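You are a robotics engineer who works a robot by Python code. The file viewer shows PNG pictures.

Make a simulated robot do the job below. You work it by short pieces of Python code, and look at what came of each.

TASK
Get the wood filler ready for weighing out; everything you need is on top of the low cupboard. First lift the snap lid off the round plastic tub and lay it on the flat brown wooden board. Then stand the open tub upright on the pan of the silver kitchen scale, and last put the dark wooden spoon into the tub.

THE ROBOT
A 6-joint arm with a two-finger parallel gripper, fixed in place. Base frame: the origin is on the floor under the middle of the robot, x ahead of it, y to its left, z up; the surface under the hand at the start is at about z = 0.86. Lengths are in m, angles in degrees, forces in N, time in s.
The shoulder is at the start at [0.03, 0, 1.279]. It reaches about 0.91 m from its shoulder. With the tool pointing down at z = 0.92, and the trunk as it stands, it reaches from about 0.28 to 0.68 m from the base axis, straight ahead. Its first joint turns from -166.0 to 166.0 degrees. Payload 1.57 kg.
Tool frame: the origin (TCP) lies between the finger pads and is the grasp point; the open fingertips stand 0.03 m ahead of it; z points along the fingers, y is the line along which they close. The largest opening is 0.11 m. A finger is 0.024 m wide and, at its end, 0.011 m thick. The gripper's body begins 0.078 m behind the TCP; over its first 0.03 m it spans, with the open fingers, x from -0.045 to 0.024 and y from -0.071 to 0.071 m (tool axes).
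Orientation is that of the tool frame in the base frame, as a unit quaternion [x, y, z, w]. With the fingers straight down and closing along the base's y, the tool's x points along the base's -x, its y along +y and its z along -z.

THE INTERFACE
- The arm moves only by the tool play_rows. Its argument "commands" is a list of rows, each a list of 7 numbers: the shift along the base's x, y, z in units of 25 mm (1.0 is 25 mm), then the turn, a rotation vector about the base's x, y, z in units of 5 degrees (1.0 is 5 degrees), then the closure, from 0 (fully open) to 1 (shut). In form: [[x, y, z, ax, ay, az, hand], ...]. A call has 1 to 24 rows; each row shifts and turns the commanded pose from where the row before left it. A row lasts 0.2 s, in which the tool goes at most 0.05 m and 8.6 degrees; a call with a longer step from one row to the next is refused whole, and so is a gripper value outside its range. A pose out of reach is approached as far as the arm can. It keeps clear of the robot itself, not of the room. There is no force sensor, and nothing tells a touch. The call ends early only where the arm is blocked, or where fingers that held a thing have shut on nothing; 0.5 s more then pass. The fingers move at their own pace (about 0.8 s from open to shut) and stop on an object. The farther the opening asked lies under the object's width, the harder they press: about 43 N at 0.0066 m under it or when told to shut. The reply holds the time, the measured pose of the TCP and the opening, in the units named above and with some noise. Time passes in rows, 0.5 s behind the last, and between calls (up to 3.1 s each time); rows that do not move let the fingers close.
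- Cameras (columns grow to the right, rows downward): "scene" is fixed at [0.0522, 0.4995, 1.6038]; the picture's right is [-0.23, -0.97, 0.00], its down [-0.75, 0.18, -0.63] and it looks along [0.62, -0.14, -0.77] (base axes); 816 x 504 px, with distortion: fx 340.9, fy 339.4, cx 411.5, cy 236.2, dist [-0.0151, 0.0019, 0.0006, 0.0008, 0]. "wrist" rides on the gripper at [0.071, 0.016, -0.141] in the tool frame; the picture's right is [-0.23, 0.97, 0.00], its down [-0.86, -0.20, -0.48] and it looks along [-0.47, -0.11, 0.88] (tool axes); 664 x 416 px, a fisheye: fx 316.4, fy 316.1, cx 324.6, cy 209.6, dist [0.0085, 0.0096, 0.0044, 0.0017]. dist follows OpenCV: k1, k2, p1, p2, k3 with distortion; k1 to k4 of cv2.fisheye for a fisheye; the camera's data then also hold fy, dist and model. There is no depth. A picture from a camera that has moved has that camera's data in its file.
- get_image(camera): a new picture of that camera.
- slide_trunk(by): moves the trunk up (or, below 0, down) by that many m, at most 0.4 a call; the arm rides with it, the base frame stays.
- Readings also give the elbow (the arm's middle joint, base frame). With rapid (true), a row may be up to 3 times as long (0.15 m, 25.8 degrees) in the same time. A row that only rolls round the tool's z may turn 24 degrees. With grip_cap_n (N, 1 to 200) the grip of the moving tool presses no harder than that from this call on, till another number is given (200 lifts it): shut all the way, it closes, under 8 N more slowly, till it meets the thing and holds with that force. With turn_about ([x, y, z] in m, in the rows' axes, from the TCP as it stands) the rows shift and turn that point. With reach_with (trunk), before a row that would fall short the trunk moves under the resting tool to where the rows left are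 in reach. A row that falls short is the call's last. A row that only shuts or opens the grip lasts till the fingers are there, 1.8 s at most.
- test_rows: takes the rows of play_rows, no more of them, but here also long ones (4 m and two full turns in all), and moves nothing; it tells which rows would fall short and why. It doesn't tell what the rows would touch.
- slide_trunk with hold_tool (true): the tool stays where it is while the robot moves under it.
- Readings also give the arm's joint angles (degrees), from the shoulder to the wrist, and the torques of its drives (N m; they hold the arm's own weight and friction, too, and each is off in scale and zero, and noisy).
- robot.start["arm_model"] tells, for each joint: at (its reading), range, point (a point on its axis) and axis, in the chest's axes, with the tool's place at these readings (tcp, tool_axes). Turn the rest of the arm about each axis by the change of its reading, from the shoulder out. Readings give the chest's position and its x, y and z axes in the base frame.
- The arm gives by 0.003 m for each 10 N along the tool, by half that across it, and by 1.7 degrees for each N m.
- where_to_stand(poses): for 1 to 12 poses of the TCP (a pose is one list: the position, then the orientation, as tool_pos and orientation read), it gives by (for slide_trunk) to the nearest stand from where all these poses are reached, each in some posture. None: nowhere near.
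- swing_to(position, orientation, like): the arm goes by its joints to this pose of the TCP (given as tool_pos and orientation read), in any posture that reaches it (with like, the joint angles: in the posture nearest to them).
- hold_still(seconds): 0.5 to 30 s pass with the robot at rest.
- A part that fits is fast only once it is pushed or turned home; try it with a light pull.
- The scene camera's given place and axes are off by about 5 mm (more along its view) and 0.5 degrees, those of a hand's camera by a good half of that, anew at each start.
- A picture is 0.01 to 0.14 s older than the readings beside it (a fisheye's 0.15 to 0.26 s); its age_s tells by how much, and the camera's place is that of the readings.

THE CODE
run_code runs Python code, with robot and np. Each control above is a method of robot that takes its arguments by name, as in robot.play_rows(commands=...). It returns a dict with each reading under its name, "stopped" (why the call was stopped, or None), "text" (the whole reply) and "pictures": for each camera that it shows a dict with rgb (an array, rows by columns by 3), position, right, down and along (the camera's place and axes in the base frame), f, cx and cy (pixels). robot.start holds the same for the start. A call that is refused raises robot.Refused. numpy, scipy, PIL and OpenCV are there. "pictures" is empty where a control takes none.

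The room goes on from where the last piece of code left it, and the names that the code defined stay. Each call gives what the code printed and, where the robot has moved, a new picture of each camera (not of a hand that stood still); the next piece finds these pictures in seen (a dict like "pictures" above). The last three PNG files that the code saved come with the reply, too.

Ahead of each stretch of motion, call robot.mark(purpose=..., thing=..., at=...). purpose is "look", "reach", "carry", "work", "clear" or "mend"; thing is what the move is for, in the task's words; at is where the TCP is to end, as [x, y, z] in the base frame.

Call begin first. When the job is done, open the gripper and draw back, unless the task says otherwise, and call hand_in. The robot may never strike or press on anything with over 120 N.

Request:
begin()

```text
The code runs in /workdir/runs/start0.
time: 0.0
tool_pos: [0.5007, -0.2105, 1.2514]
orientation: [0.001, 1.0, 0.0, 0.001]
opening: 0.1099
joint angles: [24.2, 29.8, 0.0, 78.4, -24.7, 85.3, -48.9]
joint torques: [-0.15, -16.39, 0.32, -7.91, -0.05, -0.04, -0.12]
elbow: [0.2121, -0.0817, 1.5581]
trunk travel left (down, up): [-0.272, 0.318]
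chest position: [0.0004, -0.0004, 1.2782]
chest axes: [[1.0, -0.0002, 0.0], [0.0002, 1.0, 0.0], [0.0, 0.0, 1.0]]
at 0 s; pictures: scene, wrist
```

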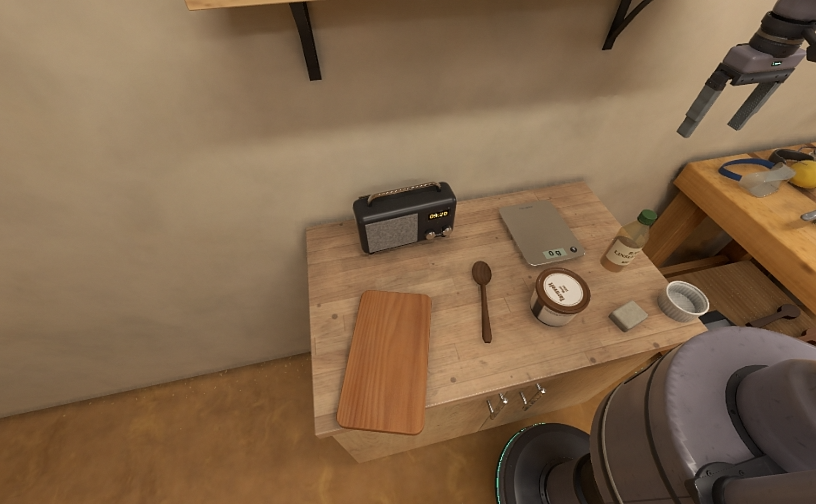

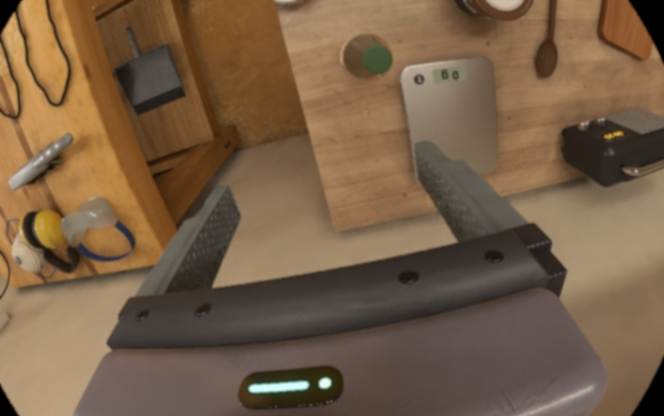

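```python
import cv2, json
from PIL import Image
S=robot.start
for k,v in S.items():
    if k!='pictures': print(k, v)
for c,p in S['pictures'].items():
    print(c,{k:(v if k!='rgb' else v.shape) for k,v in p.items()})
def crop(p,x0,y0,x1,y1,s,name):
    im=Image.fromarray(p['rgb'][y0:y1,x0:x1]).resize(((x1-x0)*s,(y1-y0)*s),Image.BICUBIC); im.save(name)
crop(S['pictures']['scene'],460,180,680,360,5,'a.png')
crop(S['pictures']['scene'],515,255,605,340,11,'b.png')
crop(S['pictures']['wrist'],380,0,664,200,4,'c.png')
```

```text
stopped None
text time: 0.0
tool_pos: [0.5007, -0.2105, 1.2514]
orientation: [0.001, 1.0, 0.0, 0.001]
opening: 0.1099
joint angles: [24.2, 29.8, 0.0, 78.4, -24.7, 85.3, -48.9]
joint torques: [-0.15, -16.39, 0.32, -7.91, -0.05, -0.04, -0.12]
elbow: [0.2121, -0.0817, 1.5581]
trunk travel left (down, up): [-0.272, 0.318]
chest position: [0.0004, -0.0004, 1.2782]
chest axes: [[1.0, -0.0002, 0.0], [0.0002, 1.0, 0.0], [0.0, 0.0, 1.0]]
time 0.0
tool_pos [0.5007, -0.2105, 1.2514]
orientation [0.001, 1.0, 0.0, 0.001]
opening 0.1099
joint angles [24.2, 29.8, 0.0, 78.4, -24.7, 85.3, -48.9]
joint torques [-0.15, -16.39, 0.32, -7.91, -0.05, -0.04, -0.12]
elbow [0.2121, -0.0817, 1.5581]
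trunk travel left (down, up) [-0.272, 0.318]
chest position [0.0004, -0.0004, 1.2782]
chest axes [[1.0, -0.0002, 0.0], [0.0002, 1.0, 0.0], [0.0, 0.0, 1.0]]
arm_model {'at': [24.18, 29.75, 0.0, 78.38, -24.67, 85.29, -48.9], 'range': [[-164.0, 164.0], [-84.0, 118.0], [0.0, 0.0], [2.0, 147.0], [-164.0, 164.0], [-164.0, 164.0], [-172.0, 172.0]], 'point': [[0.03, 0.0, -0.1619], [0.03, 0.0, 0.0], [0.0766, -0.0209, 0.0894], [0.2143, -0.0828, 0.2798], [0.3125, -0.1269, 0.283], [0.4993, -0.2108, 0.2159], [0.4993, -0.2107, 0.1459]], 'axis': [[0.0, 0.0, -1.0], [0.4097, 0.9122, 0.0], [0.0, 0.0, 0.0], [0.4097, 0.9122, 0.0], [0.8669, -0.3893, -0.3113], [0.6534, 0.5692, -0.4991], [0.0009, 0.0008, -1.0]], 'slides': [False, False, False, False, False, False, False], 'tcp': [0.4995, -0.2106, -0.0271], 'tool_axes': [[-1.0, 0.0007, -0.0009], [0.0007, 1.0, 0.0008], [0.0009, 0.0008, -1.0]]}
scene {'position': array([0.0522, 0.4995, 1.6038]), 'right': array([-0.2282, -0.9736,  0.    ]), 'down': array([-0.7543,  0.1768, -0.6323]), 'along': array([ 0.6156, -0.1443, -0.7747]), 'f': 340.9, 'cx': 411.5, 'cy': 236.2, 'fy': 339.4, 'dist': array([-0.0151,  0.0019,  0.0006,  0.0008,  0.    ]), 'model': 'radial', 'age_s': 0.099, 'rgb': (504, 816, 3)}
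wrist {'position': array([ 0.4275, -0.1936,  1.3917]), 'right': array([0.2281, 0.9736, 0.0014]), 'down': array([ 0.8543, -0.2008,  0.4794]), 'along': array([ 0.4671, -0.1082, -0.8776]), 'f': 316.4, 'cx': 324.6, 'cy': 209.6, 'fy': 316.1, 'dist': array([0.0085, 0.0096, 0.0044, 0.0017]), 'model': 'fisheye', 'age_s': 0.233, 'rgb': (416, 664, 3)}
at 0 s; pictures: a.png, b.png, c.png
```

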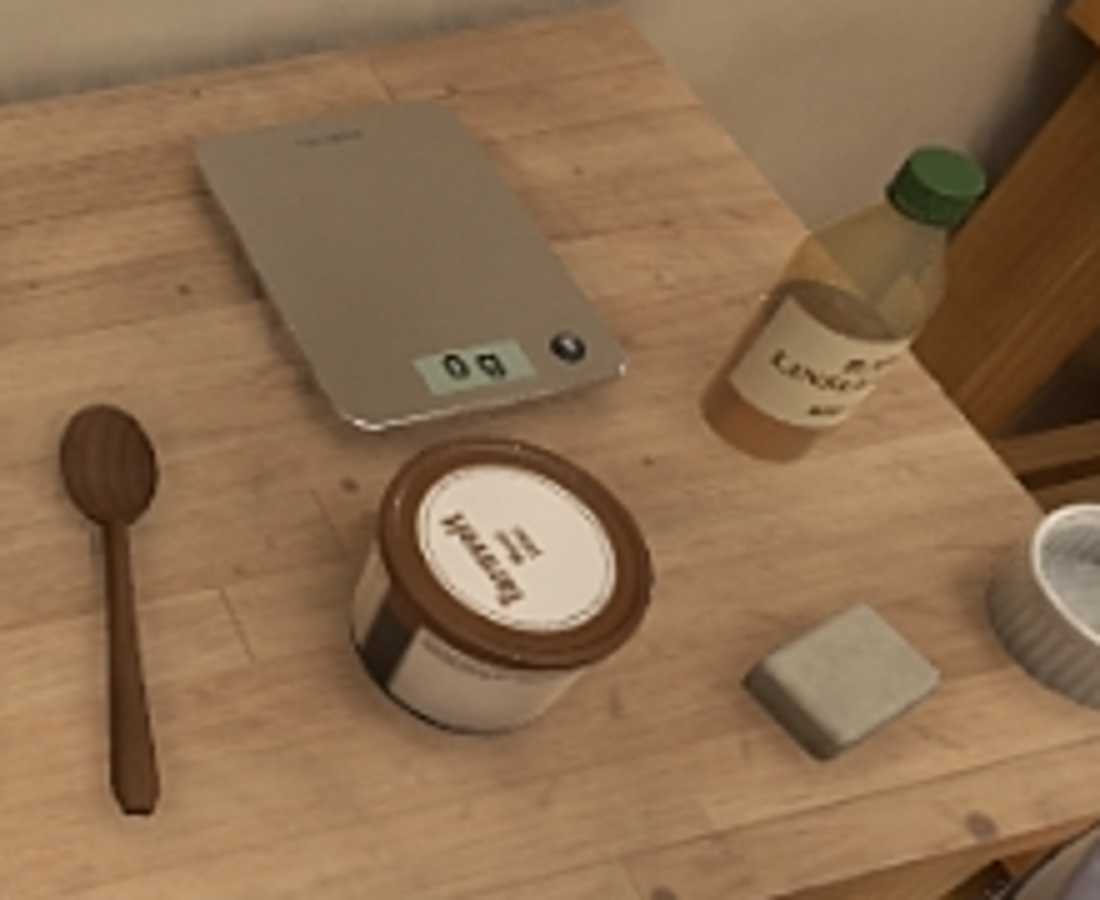

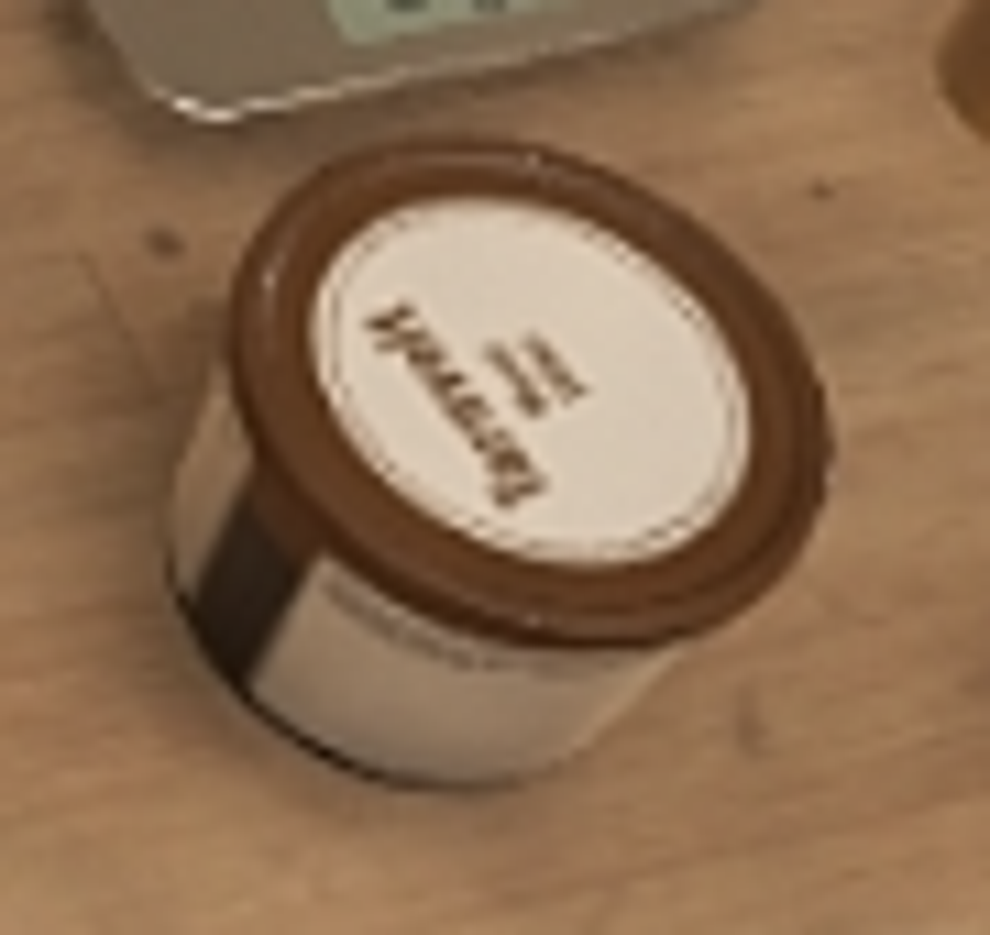

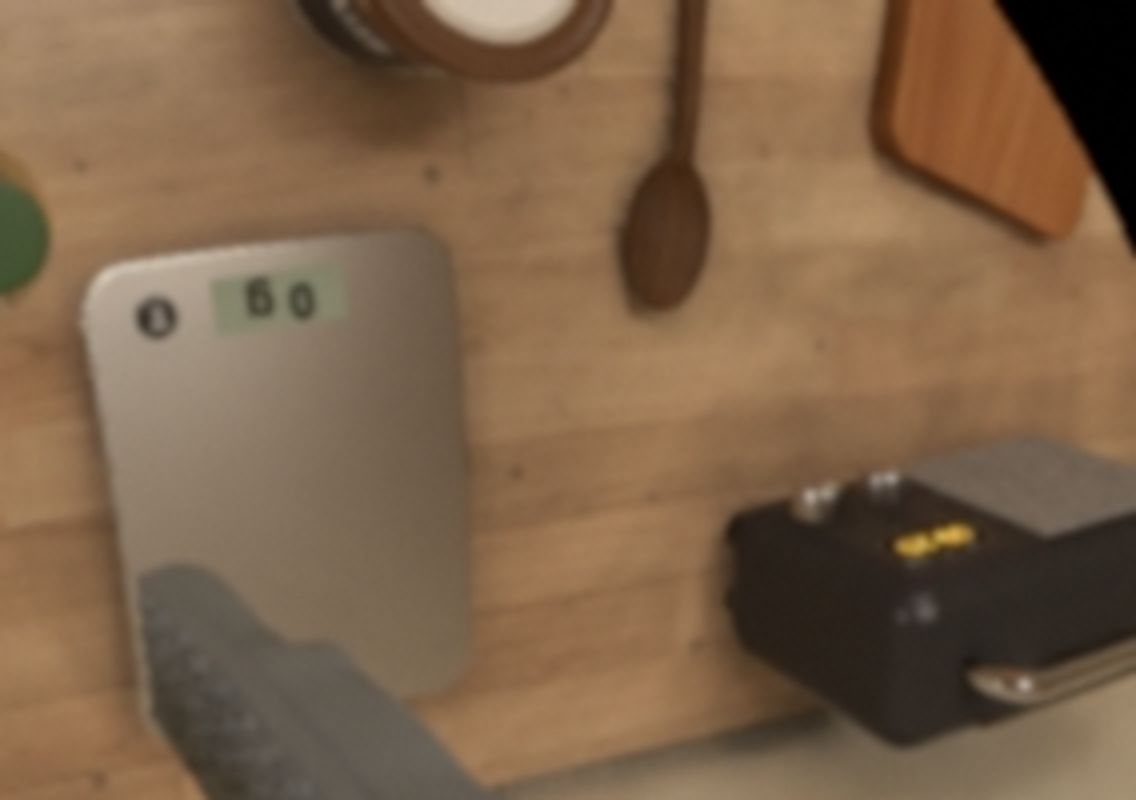

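```python
from scipy.spatial.transform import Rotation as R
from scipy.optimize import least_squares
def KD(p):
    return np.array([[p['f'],0,p['cx']],[0,p['fy'],p['cy']],[0,0,1.]]), np.array(p['dist'],float)
def Rc(p):
    M=np.stack([p['right'],p['down'],p['along']],1).astype(float)
    u,s,vt=np.linalg.svd(M); return u@vt
def ray(p,uv):
    uv=np.array(uv,float).reshape(-1,1,2);K,D=KD(p)
    n=(cv2.fisheye.undistortPoints(uv,K,D) if p['model']=='fisheye' else cv2.undistortPoints(uv,K,D)).reshape(-1,2)
    d=np.c_[n,np.ones(len(n))]@Rc(p).T
    return d/np.linalg.norm(d,axis=1)[:,None]
def onz(p,uv,z):
    d=ray(p,uv);o=np.array(p['position']);return o+d*((z-o[2])/d[:,2])[:,None]
def proj(p,X):
    X=(np.array(X,float).reshape(-1,3)-p['position'])@Rc(p);K,D=KD(p)
    if p['model']=='fisheye':
        r=np.hypot(X[:,0],X[:,1]);th=np.arctan2(r,X[:,2]);td=th*(1+D[0]*th**2+D[1]*th**4+D[2]*th**6+D[3]*th**8)
        return np.c_[K[0,0]*td*X[:,0]/r+K[0,2],K[1,1]*td*X[:,1]/r+K[1,2]]
    return cv2.projectPoints(X,np.zeros(3),np.zeros(3),K,D)[0].reshape(-1,2)
def tri(*obs):
    A=np.zeros((3,3));b=np.zeros(3);L=[]
    for p,uv in obs:
        d=ray(p,uv)[0];o=np.array(p['position']);M=np.eye(3)-np.outer(d,d);A+=M;b+=M@o;L.append((M,o))
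    X=np.linalg.solve(A,b);return X.round(4),[round(float(np.linalg.norm(M@(X-o))),4) for M,o in L]
def avg(cam,n=8):
    ps=[robot.get_image(camera=cam) for i in range(n)]
    ps=[q['pictures'][cam] for q in ps]
    p=dict(ps[-1]);p['rgb']=np.mean([q['rgb'].astype(float) for q in ps],0).round().astype(np.uint8)
    for k in ['position','right','down','along']: p[k]=np.mean([q[k] for q in ps],0)
    return p
s0=avg('scene');w0=avg('wrist')
np.set_printoptions(precision=4,suppress=True)
print('knot',tri((s0,(460+349/5-.5,180+485/5-.5)),(w0,(380+432/4-.5,174/4-.5))))
print('knot2',tri((s0,(460+184/5-.5,180+289/5-.5)),(w0,(380+517/4-.5,472/4-.5))))
print('knot3',tri((s0,(460+648/5-.5,180+461/5-.5)),(w0,(380+80/4-.5,164/4-.5))))
print('button',tri((s0,(460+568/5-.5,180+347/5-.5)),(w0,(380+157/4-.5,317/4-.5))))
print('0',tri((s0,(460+456/5-.5,180+367/5-.5)),(w0,(380+302/4-.5,302/4-.5))))
print('spoon tip',tri((s0,(460+103/5-.5,180+405/5-.5)),(w0,(380+657/4-.5,310/4-.5))))
crop(s0,515,255,605,340,11,'b.png')
crop(w0,440,0,560,60,9,'c.png')
im=(255*(s0['rgb'][255:340,515:605]/255.)**0.55).astype(np.uint8)
Image.fromarray(im).resize((990,935),Image.LANCZOS).save('a.png')
print(robot.get_image(camera='scene').keys())
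```

```text
knot (array([0.4524, 0.0926, 0.8504]), [0.0038, 0.0038])
knot2 (array([0.5964, 0.1257, 0.8509]), [0.0041, 0.0041])
knot3 (array([ 0.4303, -0.0686,  0.849 ]), [0.0037, 0.0037])
button (array([ 0.4977, -0.0524,  0.8685]), [0.0042, 0.0042])
0 (array([0.5   , 0.0131, 0.8681]), [0.0046, 0.0046])
spoon tip (array([0.5225, 0.2043, 0.8633]), [0.0041, 0.0041])
dict_keys(['stopped', 'text', 'taken', 'pictures'])
at 0 s; pictures: b.png, c.png, a.png
```

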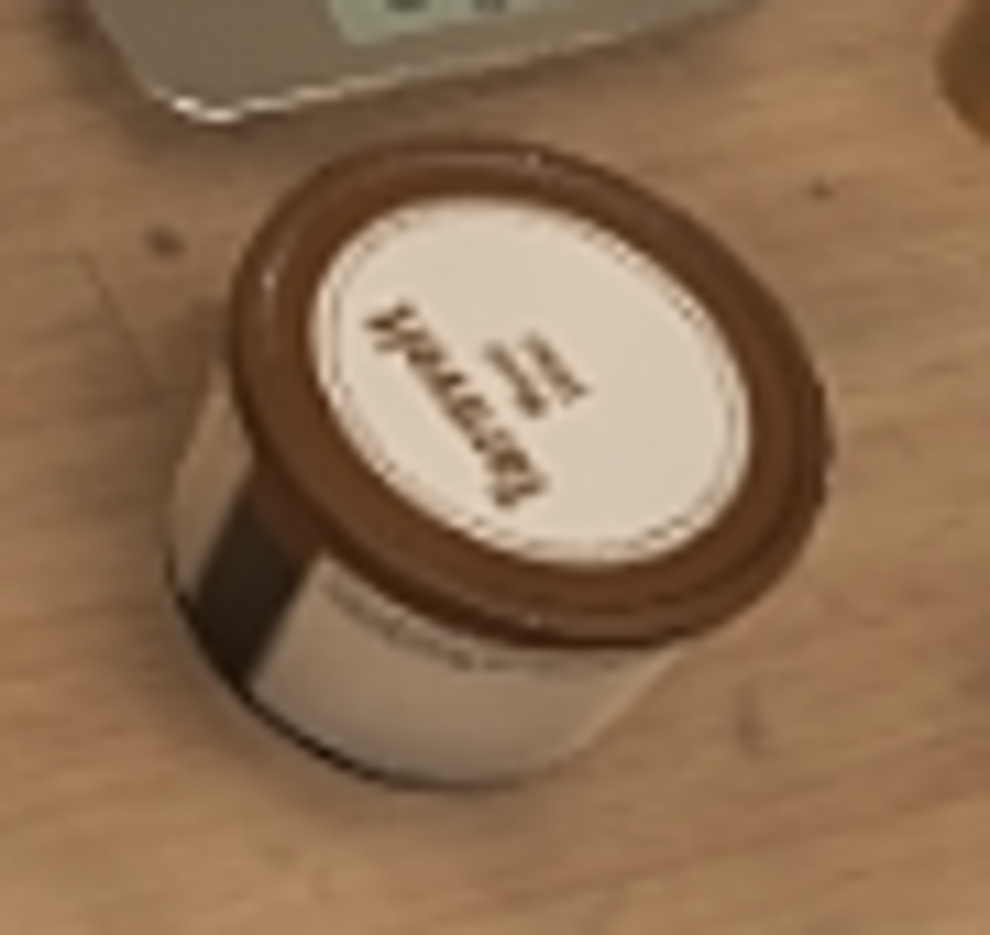

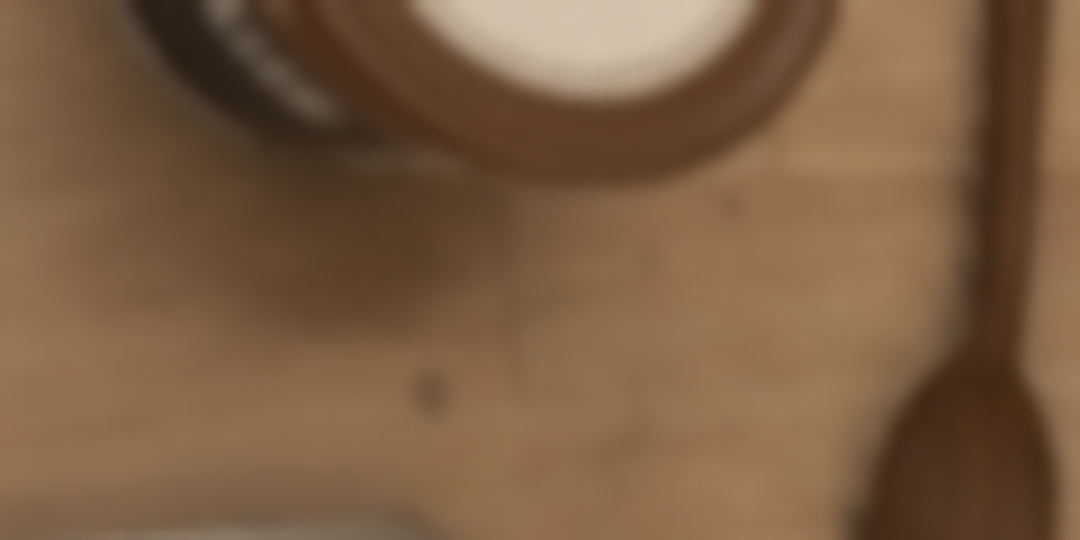

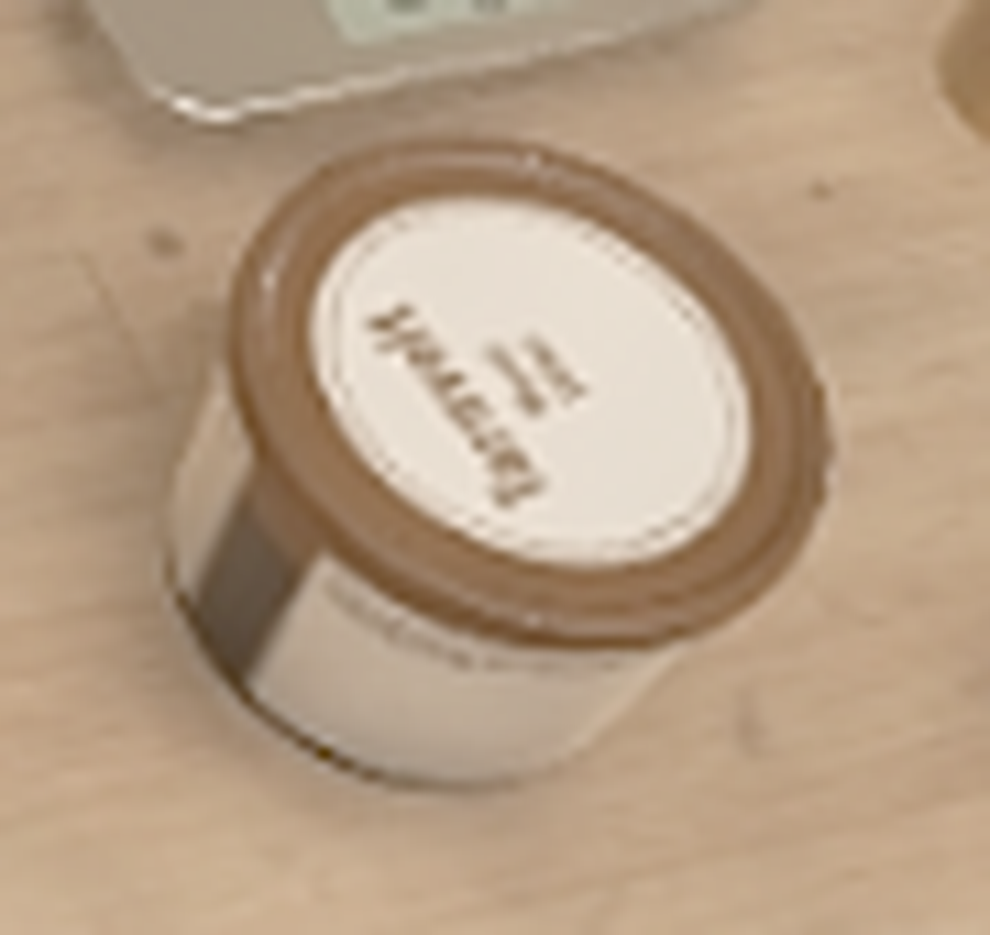

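```python
def Z(pts,x0,y0,s): return np.array(pts,float)/s+[x0-.5,y0-.5]
def fitc(P):
    A=np.c_[2*P[:,:2],np.ones(len(P))];s=np.linalg.lstsq(A,(P[:,:2]**2).sum(1),rcond=None)[0];r=np.sqrt(s[2]+s[0]**2+s[1]**2)
    return s[:2],round(r,4),np.round(np.linalg.norm(P[:,:2]-s[:2],axis=1)-r,4)
lid=Z([(450,135),(330,165),(250,250),(228,340),(600,165),(720,250),(800,350),(832,450),(800,560),(720,625)],515,255,11)
lab=Z([(480,197),(370,230),(310,330),(350,440),(450,525),(590,566),(700,530),(752,430),(700,310),(600,228)],515,255,11)
bot=Z([(165,560),(195,640),(260,720),(350,775),(450,795),(530,780)],515,255,11)
wl=Z([(410,0),(470,60),(540,93),(600,101),(680,85),(735,45),(758,0)],440,0,9)
wo=Z([(480,162),(590,187),(700,165),(780,110),(825,50),(840,0)],440,0,9)
for z in [0.91,0.92,0.93,0.94,0.95]:
    print(z,fitc(onz(s0,lid,z))[:2],fitc(onz(s0,lab,z))[:2],fitc(onz(w0,wl,z))[:2],fitc(onz(w0,wo,z))[:2])
for z in [0.85,0.86]: print(fitc(onz(s0,bot,z)))
print('board',onz(s0,[(362,290),(432,295),(423,436),(336,427)],0.868))
print('scale',onz(s0,Z([(188,140),(440,95),(635,380),(350,435)],460,180,5),0.872))
print('spoon',onz(s0,Z([(103,405),(60,465),(158,465),(117,528),(135,812)],460,180,5),0.865))
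print('bottle',tri((s0,Z([(945,172)],460,180,5)),(w0,(377,59))))
print('block',onz(s0,[(629,314)],0.875),'ramekin',onz(s0,[(687,297)],0.90))
def ortho(p,z,x0,x1,y0,y1,res,name,gamma=1):
    xs=np.arange(x1,x0,-res);ys=np.arange(y1,y0,-res);Y,X=np.meshgrid(ys,xs)
    uv=proj(p,np.c_[X.ravel(),Y.ravel(),np.full(X.size,z)]).reshape(*X.shape,2).astype(np.float32)
    im=cv2.remap(p['rgb'],uv[...,0],uv[...,1],cv2.INTER_CUBIC)
    im=(255*(im/255.)**gamma).astype(np.uint8)
    if name: Image.fromarray(im).save(name)
    return im
ortho(s0,0.855,0.2,0.8,-0.3,0.65,0.001,'a.png');
crop(s0,460,255,510,350,10,'b.png')
```

```text
0.91 (array([0.3677, 0.0636]), np.float64(0.0617)) (array([0.3684, 0.0626]), np.float64(0.0449)) (array([0.3574, 0.1074]), np.float64(0.0454)) (array([0.353 , 0.1057]), np.float64(0.065))
0.92 (array([0.3632, 0.0699]), np.float64(0.0609)) (array([0.3639, 0.0689]), np.float64(0.0442)) (array([0.3588, 0.1011]), np.float64(0.0445)) (array([0.3546, 0.0995]), np.float64(0.0637))
0.93 (array([0.3586, 0.0762]), np.float64(0.06)) (array([0.3593, 0.0752]), np.float64(0.0436)) (array([0.3603, 0.0949]), np.float64(0.0435)) (array([0.3561, 0.0933]), np.float64(0.0623))
0.94 (array([0.3541, 0.0825]), np.float64(0.0591)) (array([0.3548, 0.0815]), np.float64(0.0429)) (array([0.3617, 0.0886]), np.float64(0.0426)) (array([0.3577, 0.0871]), np.float64(0.061))
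0.95 (array([0.3496, 0.0887]), np.float64(0.0582)) (array([0.3502, 0.0878]), np.float64(0.0423)) (array([0.3632, 0.0824]), np.float64(0.0416)) (array([0.3592, 0.0809]), np.float64(0.0596))
(array([0.3541, 0.0807]), np.float64(0.0499), array([ 0.0003, -0.0005, -0.0001,  0.0003,  0.0002, -0.0002]))
(array([0.3501, 0.0862]), np.float64(0.0492), array([ 0.0003, -0.0005, -0.0001,  0.0003,  0.0002, -0.0002]))
board [[0.4972 0.5207 0.868 ]
 [0.4443 0.3562 0.868 ]
 [0.1561 0.453  0.868 ]
 [0.2085 0.6117 0.868 ]]
scale [[ 0.6835  0.0897  0.872 ]
 [ 0.6844 -0.0752  0.872 ]
 [ 0.4632 -0.074   0.872 ]
 [ 0.4653  0.0894  0.872 ]]
spoon [[0.5168 0.2044 0.865 ]
 [0.4861 0.2392 0.865 ]
 [0.4746 0.1901 0.865 ]
 [0.4439 0.2241 0.865 ]
 [0.3032 0.2687 0.865 ]]
bottle (array([ 0.4443, -0.1417,  1.0412]), [0.0036, 0.0036])
block [[ 0.2864 -0.0768  0.875 ]] ramekin [[ 0.285  -0.2173  0.9   ]]
at 0 s; pictures: a.png, b.png
```

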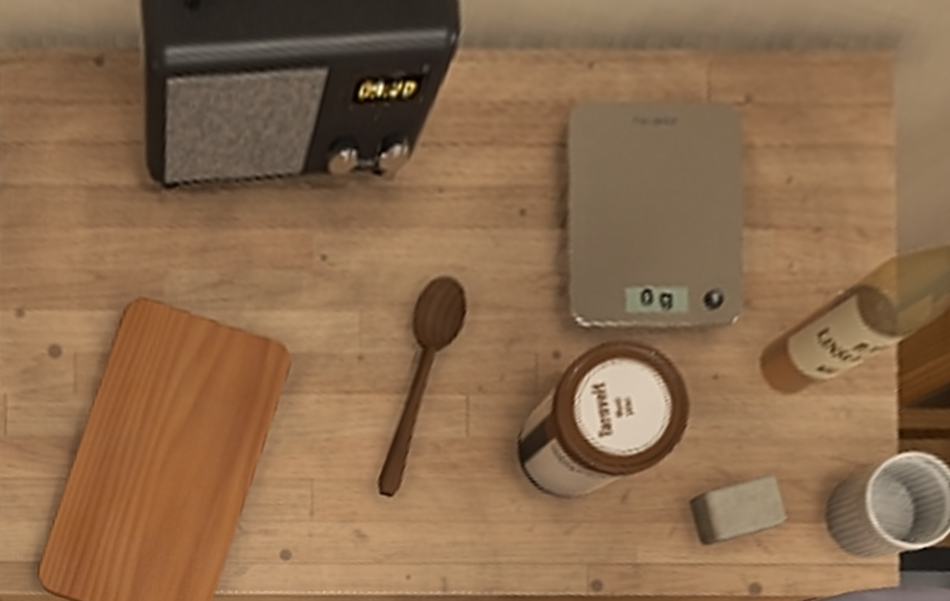

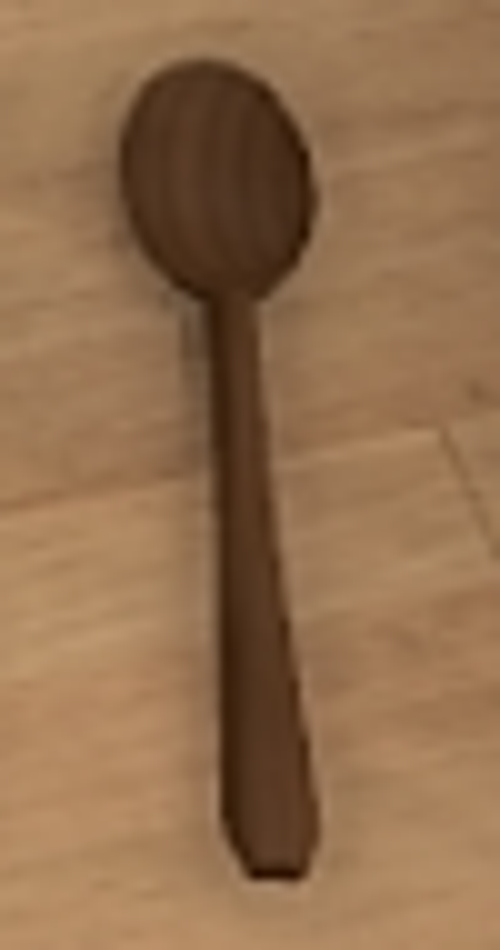

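```python
a=ortho(s0,0.942,0.27,0.44,0.0,0.17,0.0002,None,0.7)
c,r,_=fitc(onz(s0,lab,0.942))
cv2.circle(a,(int((0.17-c[1])/0.0002),int((0.44-c[0])/0.0002)),int(0.0585/0.0002),(0,255,0),1)
Image.fromarray(a).save('a.png')
b=ortho(w0,0.942,0.27,0.44,0.0,0.17,0.0002,'b.png',0.7)
```

```text
at 0 s; pictures: a.png, b.png
```

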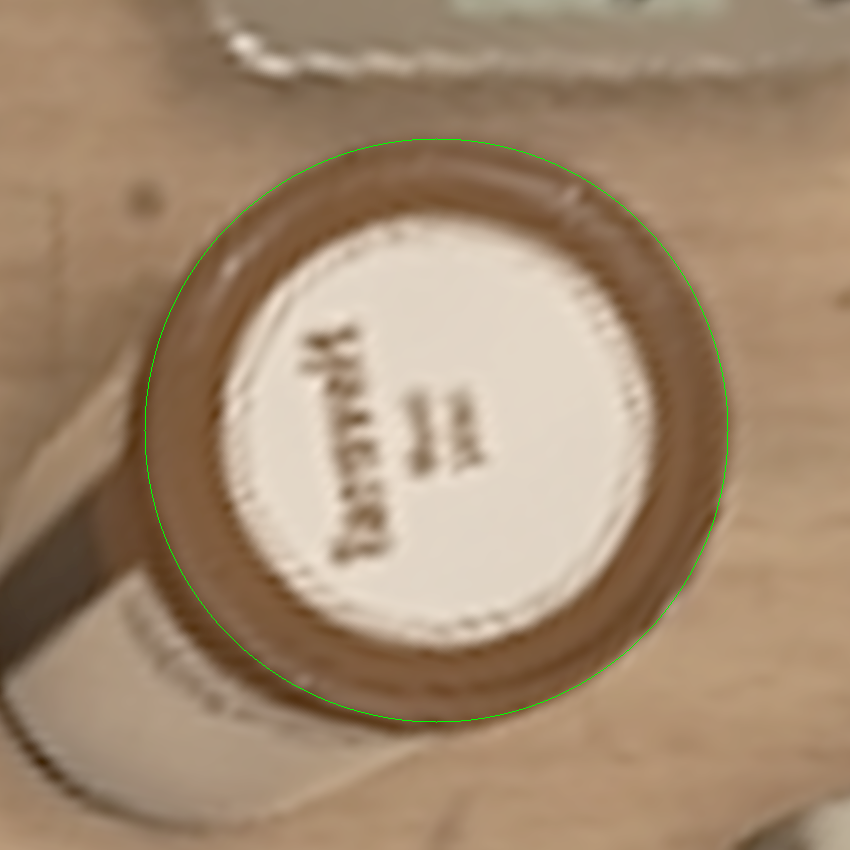

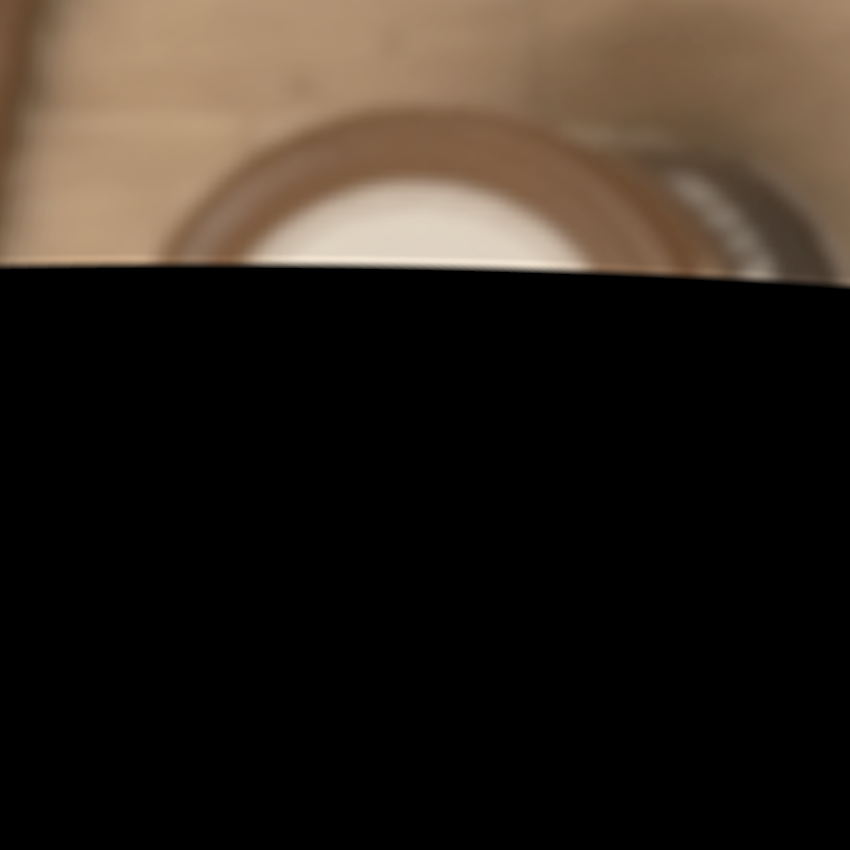

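```python
from scipy.spatial.transform import Slerp
from scipy.interpolate import PchipInterpolator
DOWN=R.from_quat([0,1,0,0])
cur={'p':np.array(S['tool_pos']),'R':R.from_quat(S['orientation']),'g':0.0}
def mkrows(poses,start=None):
    st=start or cur
    p,Rr=st['p'],st['R'];rows=[]
    for (q,Q,g) in poses:
        rows.append([*((np.array(q)-p)/0.025),*(np.degrees((Q*Rr.inv()).as_rotvec())/5),float(np.clip(g,0,1))]);p,Rr=np.array(q),Q
    return [[float(v) for v in r] for r in rows]
def line(p1,R1=None,g1=None,n=None,start=None,v=0.035,w=7.0,ease=True):
    st=start or cur
    p0,R0,g0=st['p'],st['R'],st['g'];p1=np.array(p1,float);R1=R0 if R1 is None else R1;g1=g0 if g1 is None else g1
    rv=(R1*R0.inv()).as_rotvec()
    if n is None: n=int(np.ceil(max(np.linalg.norm(p1-p0)/v,np.degrees(np.linalg.norm(rv))/w,1)))+(2 if ease else 0)
    wt=np.ones(n)
    if ease and n>=4: wt[0]=wt[-1]=1/3;wt[1]=wt[-2]=2/3
    s=np.cumsum(wt)/wt.sum()
    return [(p0+(p1-p0)*t,R.from_rotvec(rv*t)*R0,g0+(g1-g0)*t) for t in s]
def st_of(poses): return dict(zip(['p','R','g'],poses[-1]))
log=[]
def play(poses,**kw):
    global last
    for i in range(0,len(poses),24):
        ch=poses[i:i+24]
        r=robot.play_rows(commands=mkrows(ch),**kw);last=r;log.append({k:v for k,v in r.items() if k!='pictures'})
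        cur.update(st_of(ch))
        e=np.array(r['tool_pos'])-cur['p'];er=np.degrees((R.from_quat(r['orientation'])*cur['R'].inv()).as_rotvec())
        print(r['text']);print('ERR mm',(e*1000).round(1),'deg',er.round(2),'stopped',r['stopped'])
        if r['stopped']: break
    return r
P=line([0.36,0.03,1.07],DOWN)
print(robot.test_rows(commands=mkrows(P))['text'])
robot.mark(purpose='reach',thing='snap lid of the round plastic tub',at=[0.36,0.03,1.07])
r=play(P)
w1=avg('wrist');s1=avg('scene')
u=proj(w1,[0.357,0.085,0.93])[0].astype(int);print(u)
crop(w1,u[0]-100,max(0,u[1]-90),u[0]+100,u[1]+100,5,'a.png')
```

```text
every row is in reach
time: 2.9
tool_pos: [0.3569, 0.0293, 1.0708]
orientation: [0.001, 1.0, -0.001, 0.001]
opening: 0.1099
joint angles: [-5.2, 21.5, 0.0, 133.0, -7.6, 29.4, -2.1]
joint torques: [0.16, -11.73, 0.3, -4.6, 0.06, 0.04, -0.14]
elbow: [0.1894, 0.0163, 1.5853]
joints allow a turn about the tool's z of: [170.0, -170.0]
trunk travel left (down, up): [-0.272, 0.318]
chest position: [0.0003, -0.0005, 1.2782]
chest axes: [[1.0, 0.0, 0.0001], [0.0, 1.0, 0.0001], [-0.0001, -0.0001, 1.0]]
ERR mm [-3.1 -0.7  0.8] deg [-0.11 -0.11 -0.11] stopped None
[383 117]
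at 3 s; pictures: scene, wrist, a.png
```

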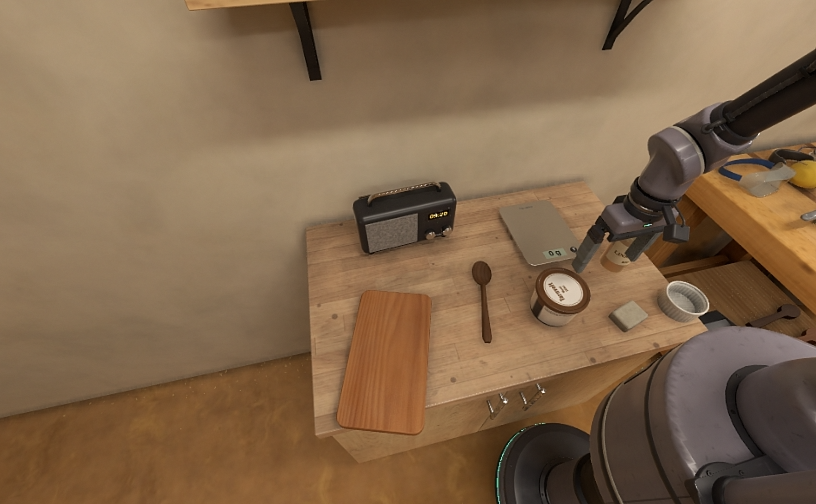

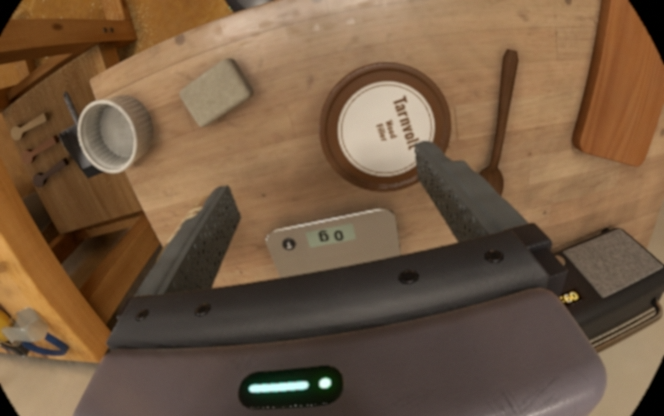

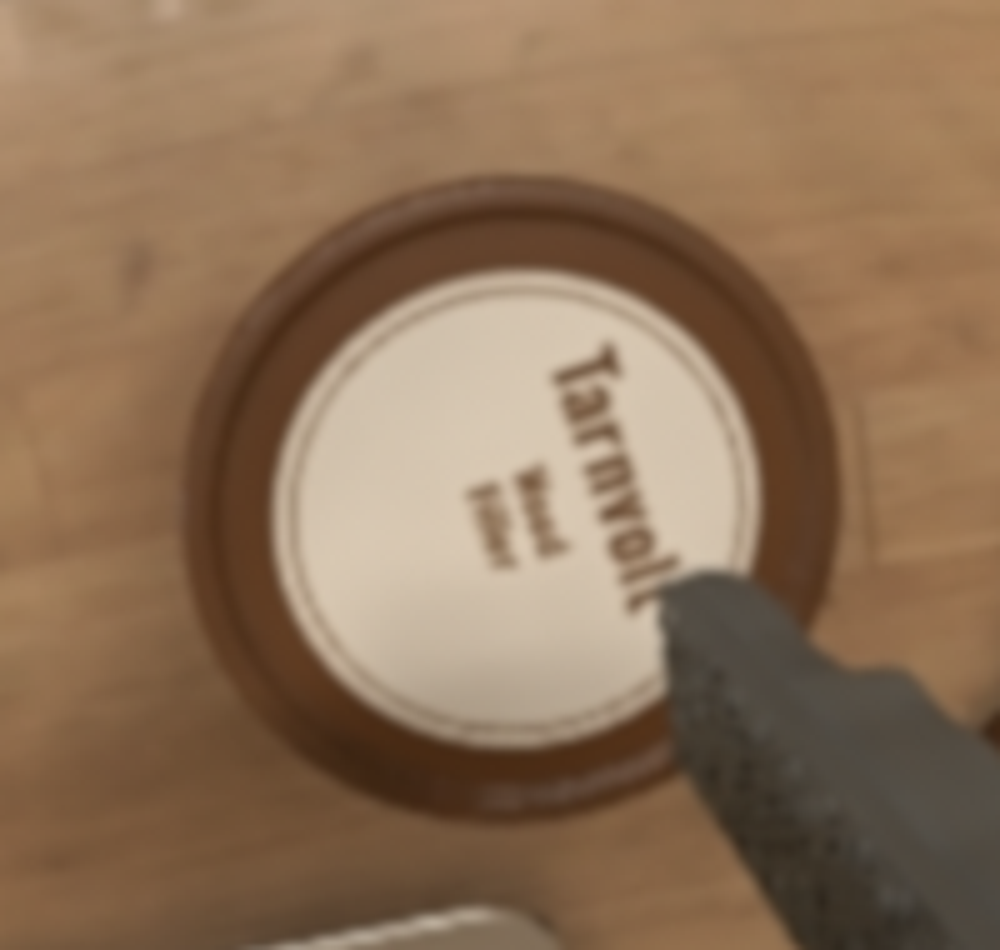

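```python
print(w1['position'],w1['along'])
ims=[ortho(p,0.855,0.2,0.76,-0.26,0.5,0.0008,n) for p,n in [(s0,'a.png'),(w0,'b.png'),(w1,'c.png')]]
o1=Z([(510,172),(330,222),(205,390),(182,500),(240,680),(370,797),(510,826),(640,795),(835,570),(838,460),(770,300),(650,205)],283,27,5)
l1=Z([(520,268),(380,315),(290,430),(272,520),(320,660),(420,732),(520,750),(620,722),(762,490),(720,360),(630,290)],283,27,5)
for z in [0.92,0.93,0.94,0.95,0.96]:
    print(z,fitc(onz(s0,lid,z))[:2],fitc(onz(s0,lab,z))[:2],fitc(onz(w1,o1,z))[:2],fitc(onz(w1,l1,z))[:2])
```

```text
[0.2868 0.0471 1.2117] [ 0.4679 -0.111  -0.8767]
0.92 (array([0.3632, 0.0699]), np.float64(0.0609)) (array([0.3639, 0.0689]), np.float64(0.0442)) (array([0.3716, 0.0878]), np.float64(0.065)) (array([0.3719, 0.0881]), np.float64(0.0481))
0.93 (array([0.3586, 0.0762]), np.float64(0.06)) (array([0.3593, 0.0752]), np.float64(0.0436)) (array([0.3687, 0.0864]), np.float64(0.0627)) (array([0.369 , 0.0867]), np.float64(0.0465))
0.94 (array([0.3541, 0.0825]), np.float64(0.0591)) (array([0.3548, 0.0815]), np.float64(0.0429)) (array([0.3657, 0.085 ]), np.float64(0.0605)) (array([0.3661, 0.0853]), np.float64(0.0448))
0.95 (array([0.3496, 0.0887]), np.float64(0.0582)) (array([0.3502, 0.0878]), np.float64(0.0423)) (array([0.3628, 0.0836]), np.float64(0.0583)) (array([0.3632, 0.0839]), np.float64(0.0432))
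0.96 (array([0.345, 0.095]), np.float64(0.0573)) (array([0.3456, 0.0941]), np.float64(0.0416)) (array([0.3599, 0.0822]), np.float64(0.0561)) (array([0.3603, 0.0825]), np.float64(0.0415))
at 3 s; pictures: a.png, b.png, c.png
```

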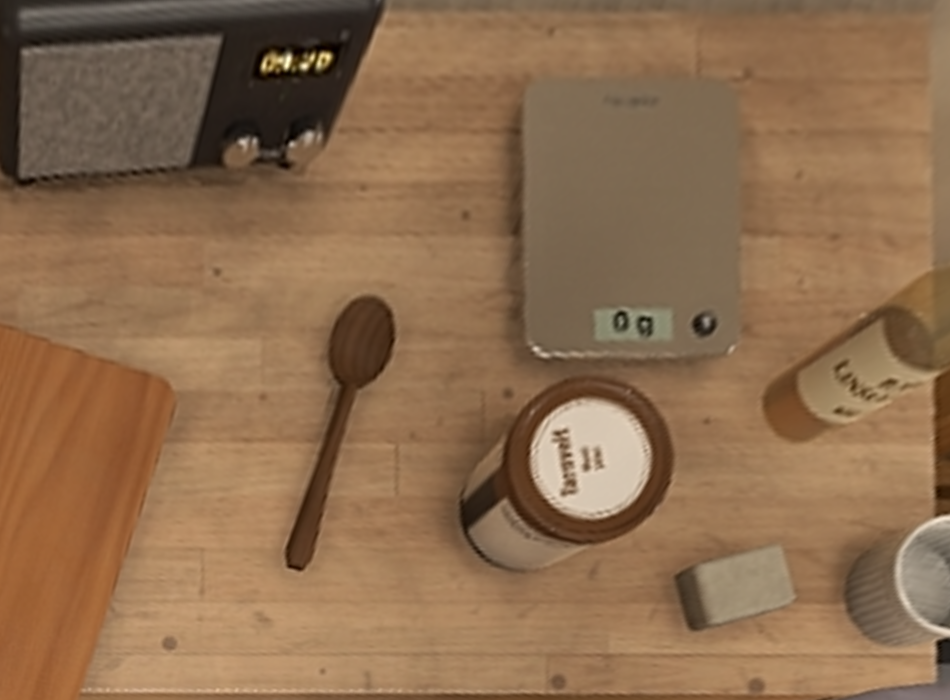

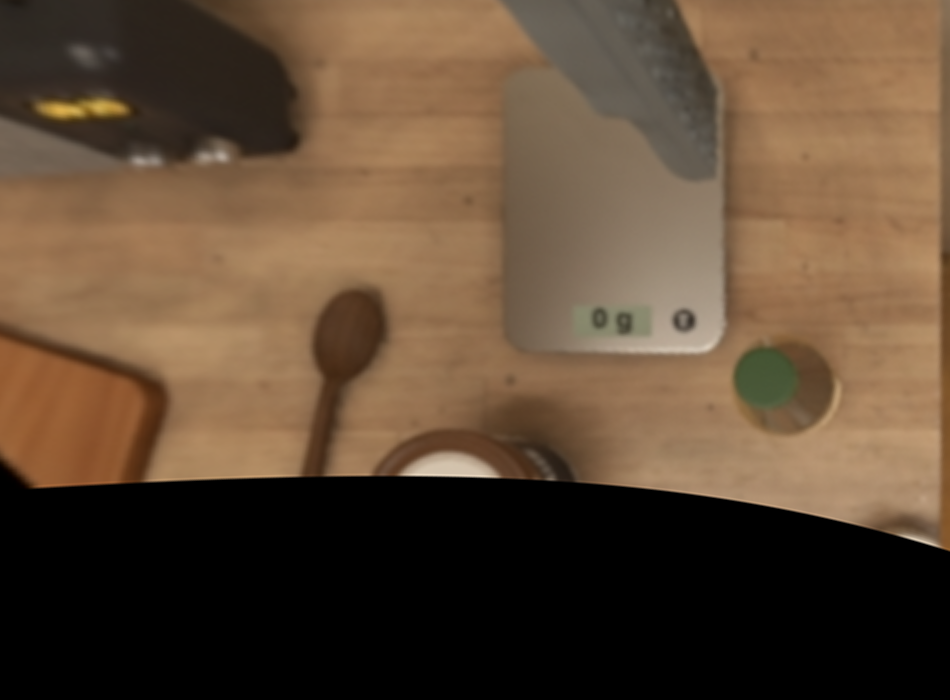

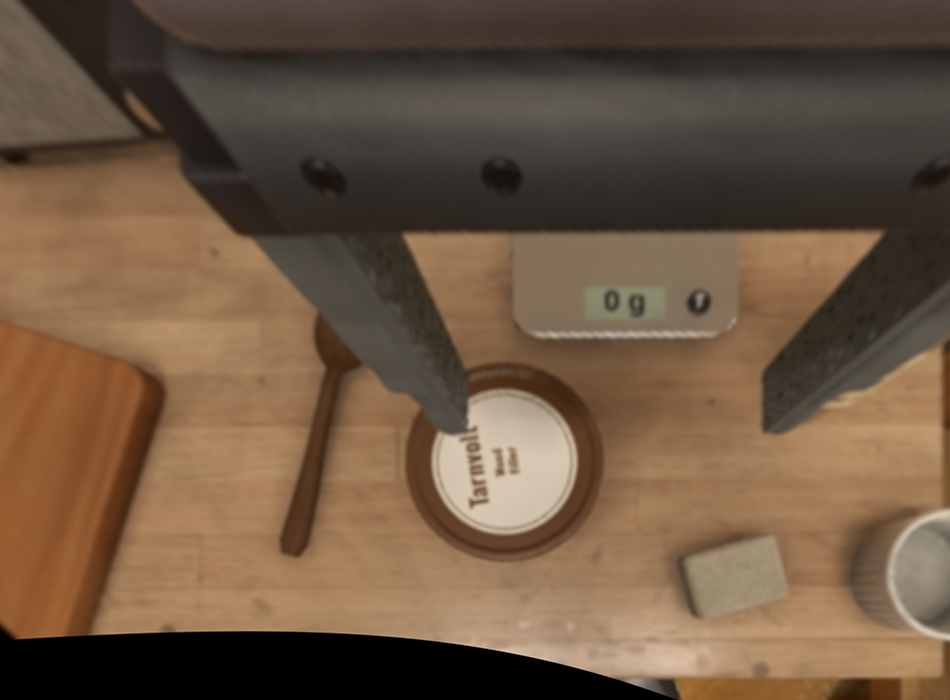

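```python
def o2w(cr,z=0.855): return np.array([0.76-cr[1]*0.0008,0.5-cr[0]*0.0008,z])
def blob(im,cr,s=2.5,w=4):
    g=cv2.cvtColor(im,cv2.COLOR_RGB2GRAY).astype(np.float32);d=cv2.GaussianBlur(g,(0,0),s)-cv2.GaussianBlur(g,(0,0),s*2)
    c,r=cr;sub=d[r-w:r+w+1,c-w:c+w+1];i,j=np.unravel_index(sub.argmin(),sub.shape);r=r-w+i;c=c-w+j
    f=lambda a,b,c_:0.5*(a-c_)/(a-2*b+c_)
    return (c+f(d[r,c-1],d[r,c],d[r,c+1]),r+f(d[r-1,c],d[r,c],d[r+1,c]))
views={'s0':s0,'w0':w0,'w1':w1};oi=dict(zip(['s0','w0','w1'],ims))
raw={'A':{'s0':(508,394),'w0':(510,380)},'B':{'s0':(465,215),'w0':(467,200)},'C':{'s0':(217,272),'w0':(216,259),'w1':(214,253)},
'D':{'s0':(747,74),'w0':(753,53)},'E':{'s0':(799,175),'w0':(806,156)},'F':{'s0':(757,685),'w1':(761,668)},'H':{'s0':(708,434),'w0':(712,418),'w1':(712,417)}}
obs={}
for k,d in raw.items():
    obs[k]={}
    for v,cr in d.items():
        b=blob(oi[v],cr,4 if k=='F' else 2.5);print(k,v,np.round(b,1));obs[k][v]=proj(views[v],o2w(b))[0]
table=set(obs)
for k,d in {'but':{'s0':(705,324),'w0':(684,320),'w1':(699,302)},'0':{'s0':(620,321),'w0':(599,318),'w1':(611,300)},'g':{'s0':(645,325),'w0':(624,322),'w1':(636,304)},'wood':{'s0':(586,459),'w1':(500,463)},'hend':{'s0':(295,569),'w1':(291,555)}}.items():
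    obs[k]={v:proj(views[v],o2w(cr))[0] for v,cr in d.items()}
def corr(p,x):
    q=dict(p);M=Rc(p);q['position']=np.array(p['position'])+M@x[:3];M2=M@R.from_rotvec(x[3:6]).as_matrix()
    q['right'],q['down'],q['along']=M2.T;return q
circ={'lab':{'s0':lab,'w0':wl,'w1':l1},'lid':{'s0':lid,'w1':o1,'w0':wo}}
def BA(show=True):
    keys=list(obs);ck=list(circ)
    def res(x):
        V={k:corr(p,x[0:6] if k[0]=='s' else x[6:12]) for k,p in views.items()}
        o=[x[0:3]/[.004,.004,.007],x[3:6]/0.007,x[6:9]/[.0025,.0025,.004],x[9:12]/0.004,[(x[12]-0.86)/0.006]]
        for i,k in enumerate(keys):
            X=x[13+3*i:16+3*i]
            if k in table:o.append([(X[2]-x[12])/0.0001])
            for v,uv in obs[k].items():o.append((proj(V[v],X)[0]-uv)/0.4)
        b=13+3*len(keys)
        for i,k in enumerate(ck):
            c=x[b+4*i:b+4*i+4]
            for v,uv in circ[k].items():
                P=onz(V[v],uv,c[2]);o.append((np.linalg.norm(P[:,:2]-c[:2],axis=1)-c[3])/(0.0008 if k=='lab' else 0.002))
        return np.concatenate(o)
    x0=np.r_[np.zeros(12),0.855,np.concatenate([tri(*[(views[v],uv) for v,uv in obs[k].items()])[0] for k in keys]),np.concatenate([[.36,.085,.945,.05] for k in ck])]
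    s=least_squares(res,x0,x_scale=0.001,loss='soft_l1');x=s.x;sd=np.sqrt(np.diag(np.linalg.inv(s.jac.T@s.jac)))
    print('cost',s.cost,len(s.fun));print(x[:6],sd[:6]);print(x[6:12],sd[6:12]);print('table',x[12],sd[12])
    for i,k in enumerate(keys):print(k,x[13+3*i:16+3*i],sd[13+3*i:16+3*i])
    b=13+3*len(keys)
    for i,k in enumerate(ck):print(k,x[b+4*i:b+4*i+4],sd[b+4*i:b+4*i+4])
    return x
xb=BA()
def C(p): return corr(p,xb[6:12] if p['model']=='fisheye' else xb[:6])
def overlay(p,pts,box,s,name,gamma=1,col=(0,255,0)):
    x0,y0,x1,y1=box
    im=np.array(Image.fromarray((255*(p['rgb'][y0:y1,x0:x1]/255.)**gamma).astype(np.uint8)).resize(((x1-x0)*s,(y1-y0)*s),Image.BICUBIC))
    if len(pts):
        for u in proj(p,pts): cv2.circle(im,(int(round((u[0]-x0+.5)*s)),int(round((u[1]-y0+.5)*s))),2,col,-1)
    Image.fromarray(im).save(name)
T=R.from_quat(last['orientation']);tp=np.array(last['tool_pos'])
pts=[tp+T.apply([x,y,z]) for x in(-.012,.012) for y in (-.055,.055,-.066,.066) for z in (0.03,0.02,0.01,0,-.02,-.04)]
overlay(C(w1),pts,(150,110,540,310),3,'a.png',0.7)
crop(s1,555,180,705,300,7,'b.png')
crop(s0,660,20,816,150,7,'c.png')
```

```text
A s0 [507.5 393.2]
A w0 [510. 380.]
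B s0 [465.1 214.9]
B w0 [468.  200.3]
C s0 [216.8 271.5]
C w0 [217.6 258.4]
C w1 [213.9 252.2]
D s0 [747.3  74. ]
D w0 [753.4  55.2]
E s0 [798.4 174.8]
E w0 [805.  156.2]
F s0 [756.2 684.2]
F w1 [760.7 668.4]
H s0 [710.3 435.4]
H w0 [716.2 420.1]
H w1 [717.3 416.5]
cost 12.32500471415079 134
[-0.0017 -0.0037  0.0042  0.0097  0.0031  0.003 ] [0.0031 0.0037 0.0042 0.0037 0.0036 0.0026]
[-0.0006 -0.0012 -0.0008  0.0023 -0.0011  0.0082] [0.0024 0.0027 0.0033 0.0032 0.0027 0.0013]
table 0.8596610285484788 0.0031929464025783195
A [0.4557 0.0913 0.8597] [0.0035 0.0027 0.0032]
B [0.5988 0.1237 0.8597] [0.0036 0.0029 0.0032]
C [0.5545 0.3238 0.8597] [0.0035 0.003  0.0032]
D [ 0.7118 -0.104   0.8597] [0.0039 0.003  0.0032]
E [ 0.6312 -0.1444  0.8597] [0.0038 0.0029 0.0032]
F [ 0.2227 -0.1051  0.8597] [0.0034 0.0027 0.0032]
H [ 0.422  -0.0721  0.8597] [0.0034 0.0027 0.0032]
but [ 0.4994 -0.0527  0.8792] [0.0035 0.0027 0.0032]
0 [0.5019 0.0128 0.8785] [0.0035 0.0027 0.0033]
g [ 0.4986 -0.0061  0.8786] [0.0035 0.0027 0.0033]
wood [0.3607 0.086  0.9499] [0.0032 0.0025 0.0034]
hend [0.3148 0.2633 0.8632] [0.0032 0.0026 0.0035]
lab [0.3613 0.0839 0.951  0.0429] [0.0032 0.0025 0.0031 0.0002]
lid [0.361  0.0838 0.9501 0.0583] [0.0033 0.0026 0.0034 0.0005]
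at 3 s; pictures: a.png, b.png, c.png
```

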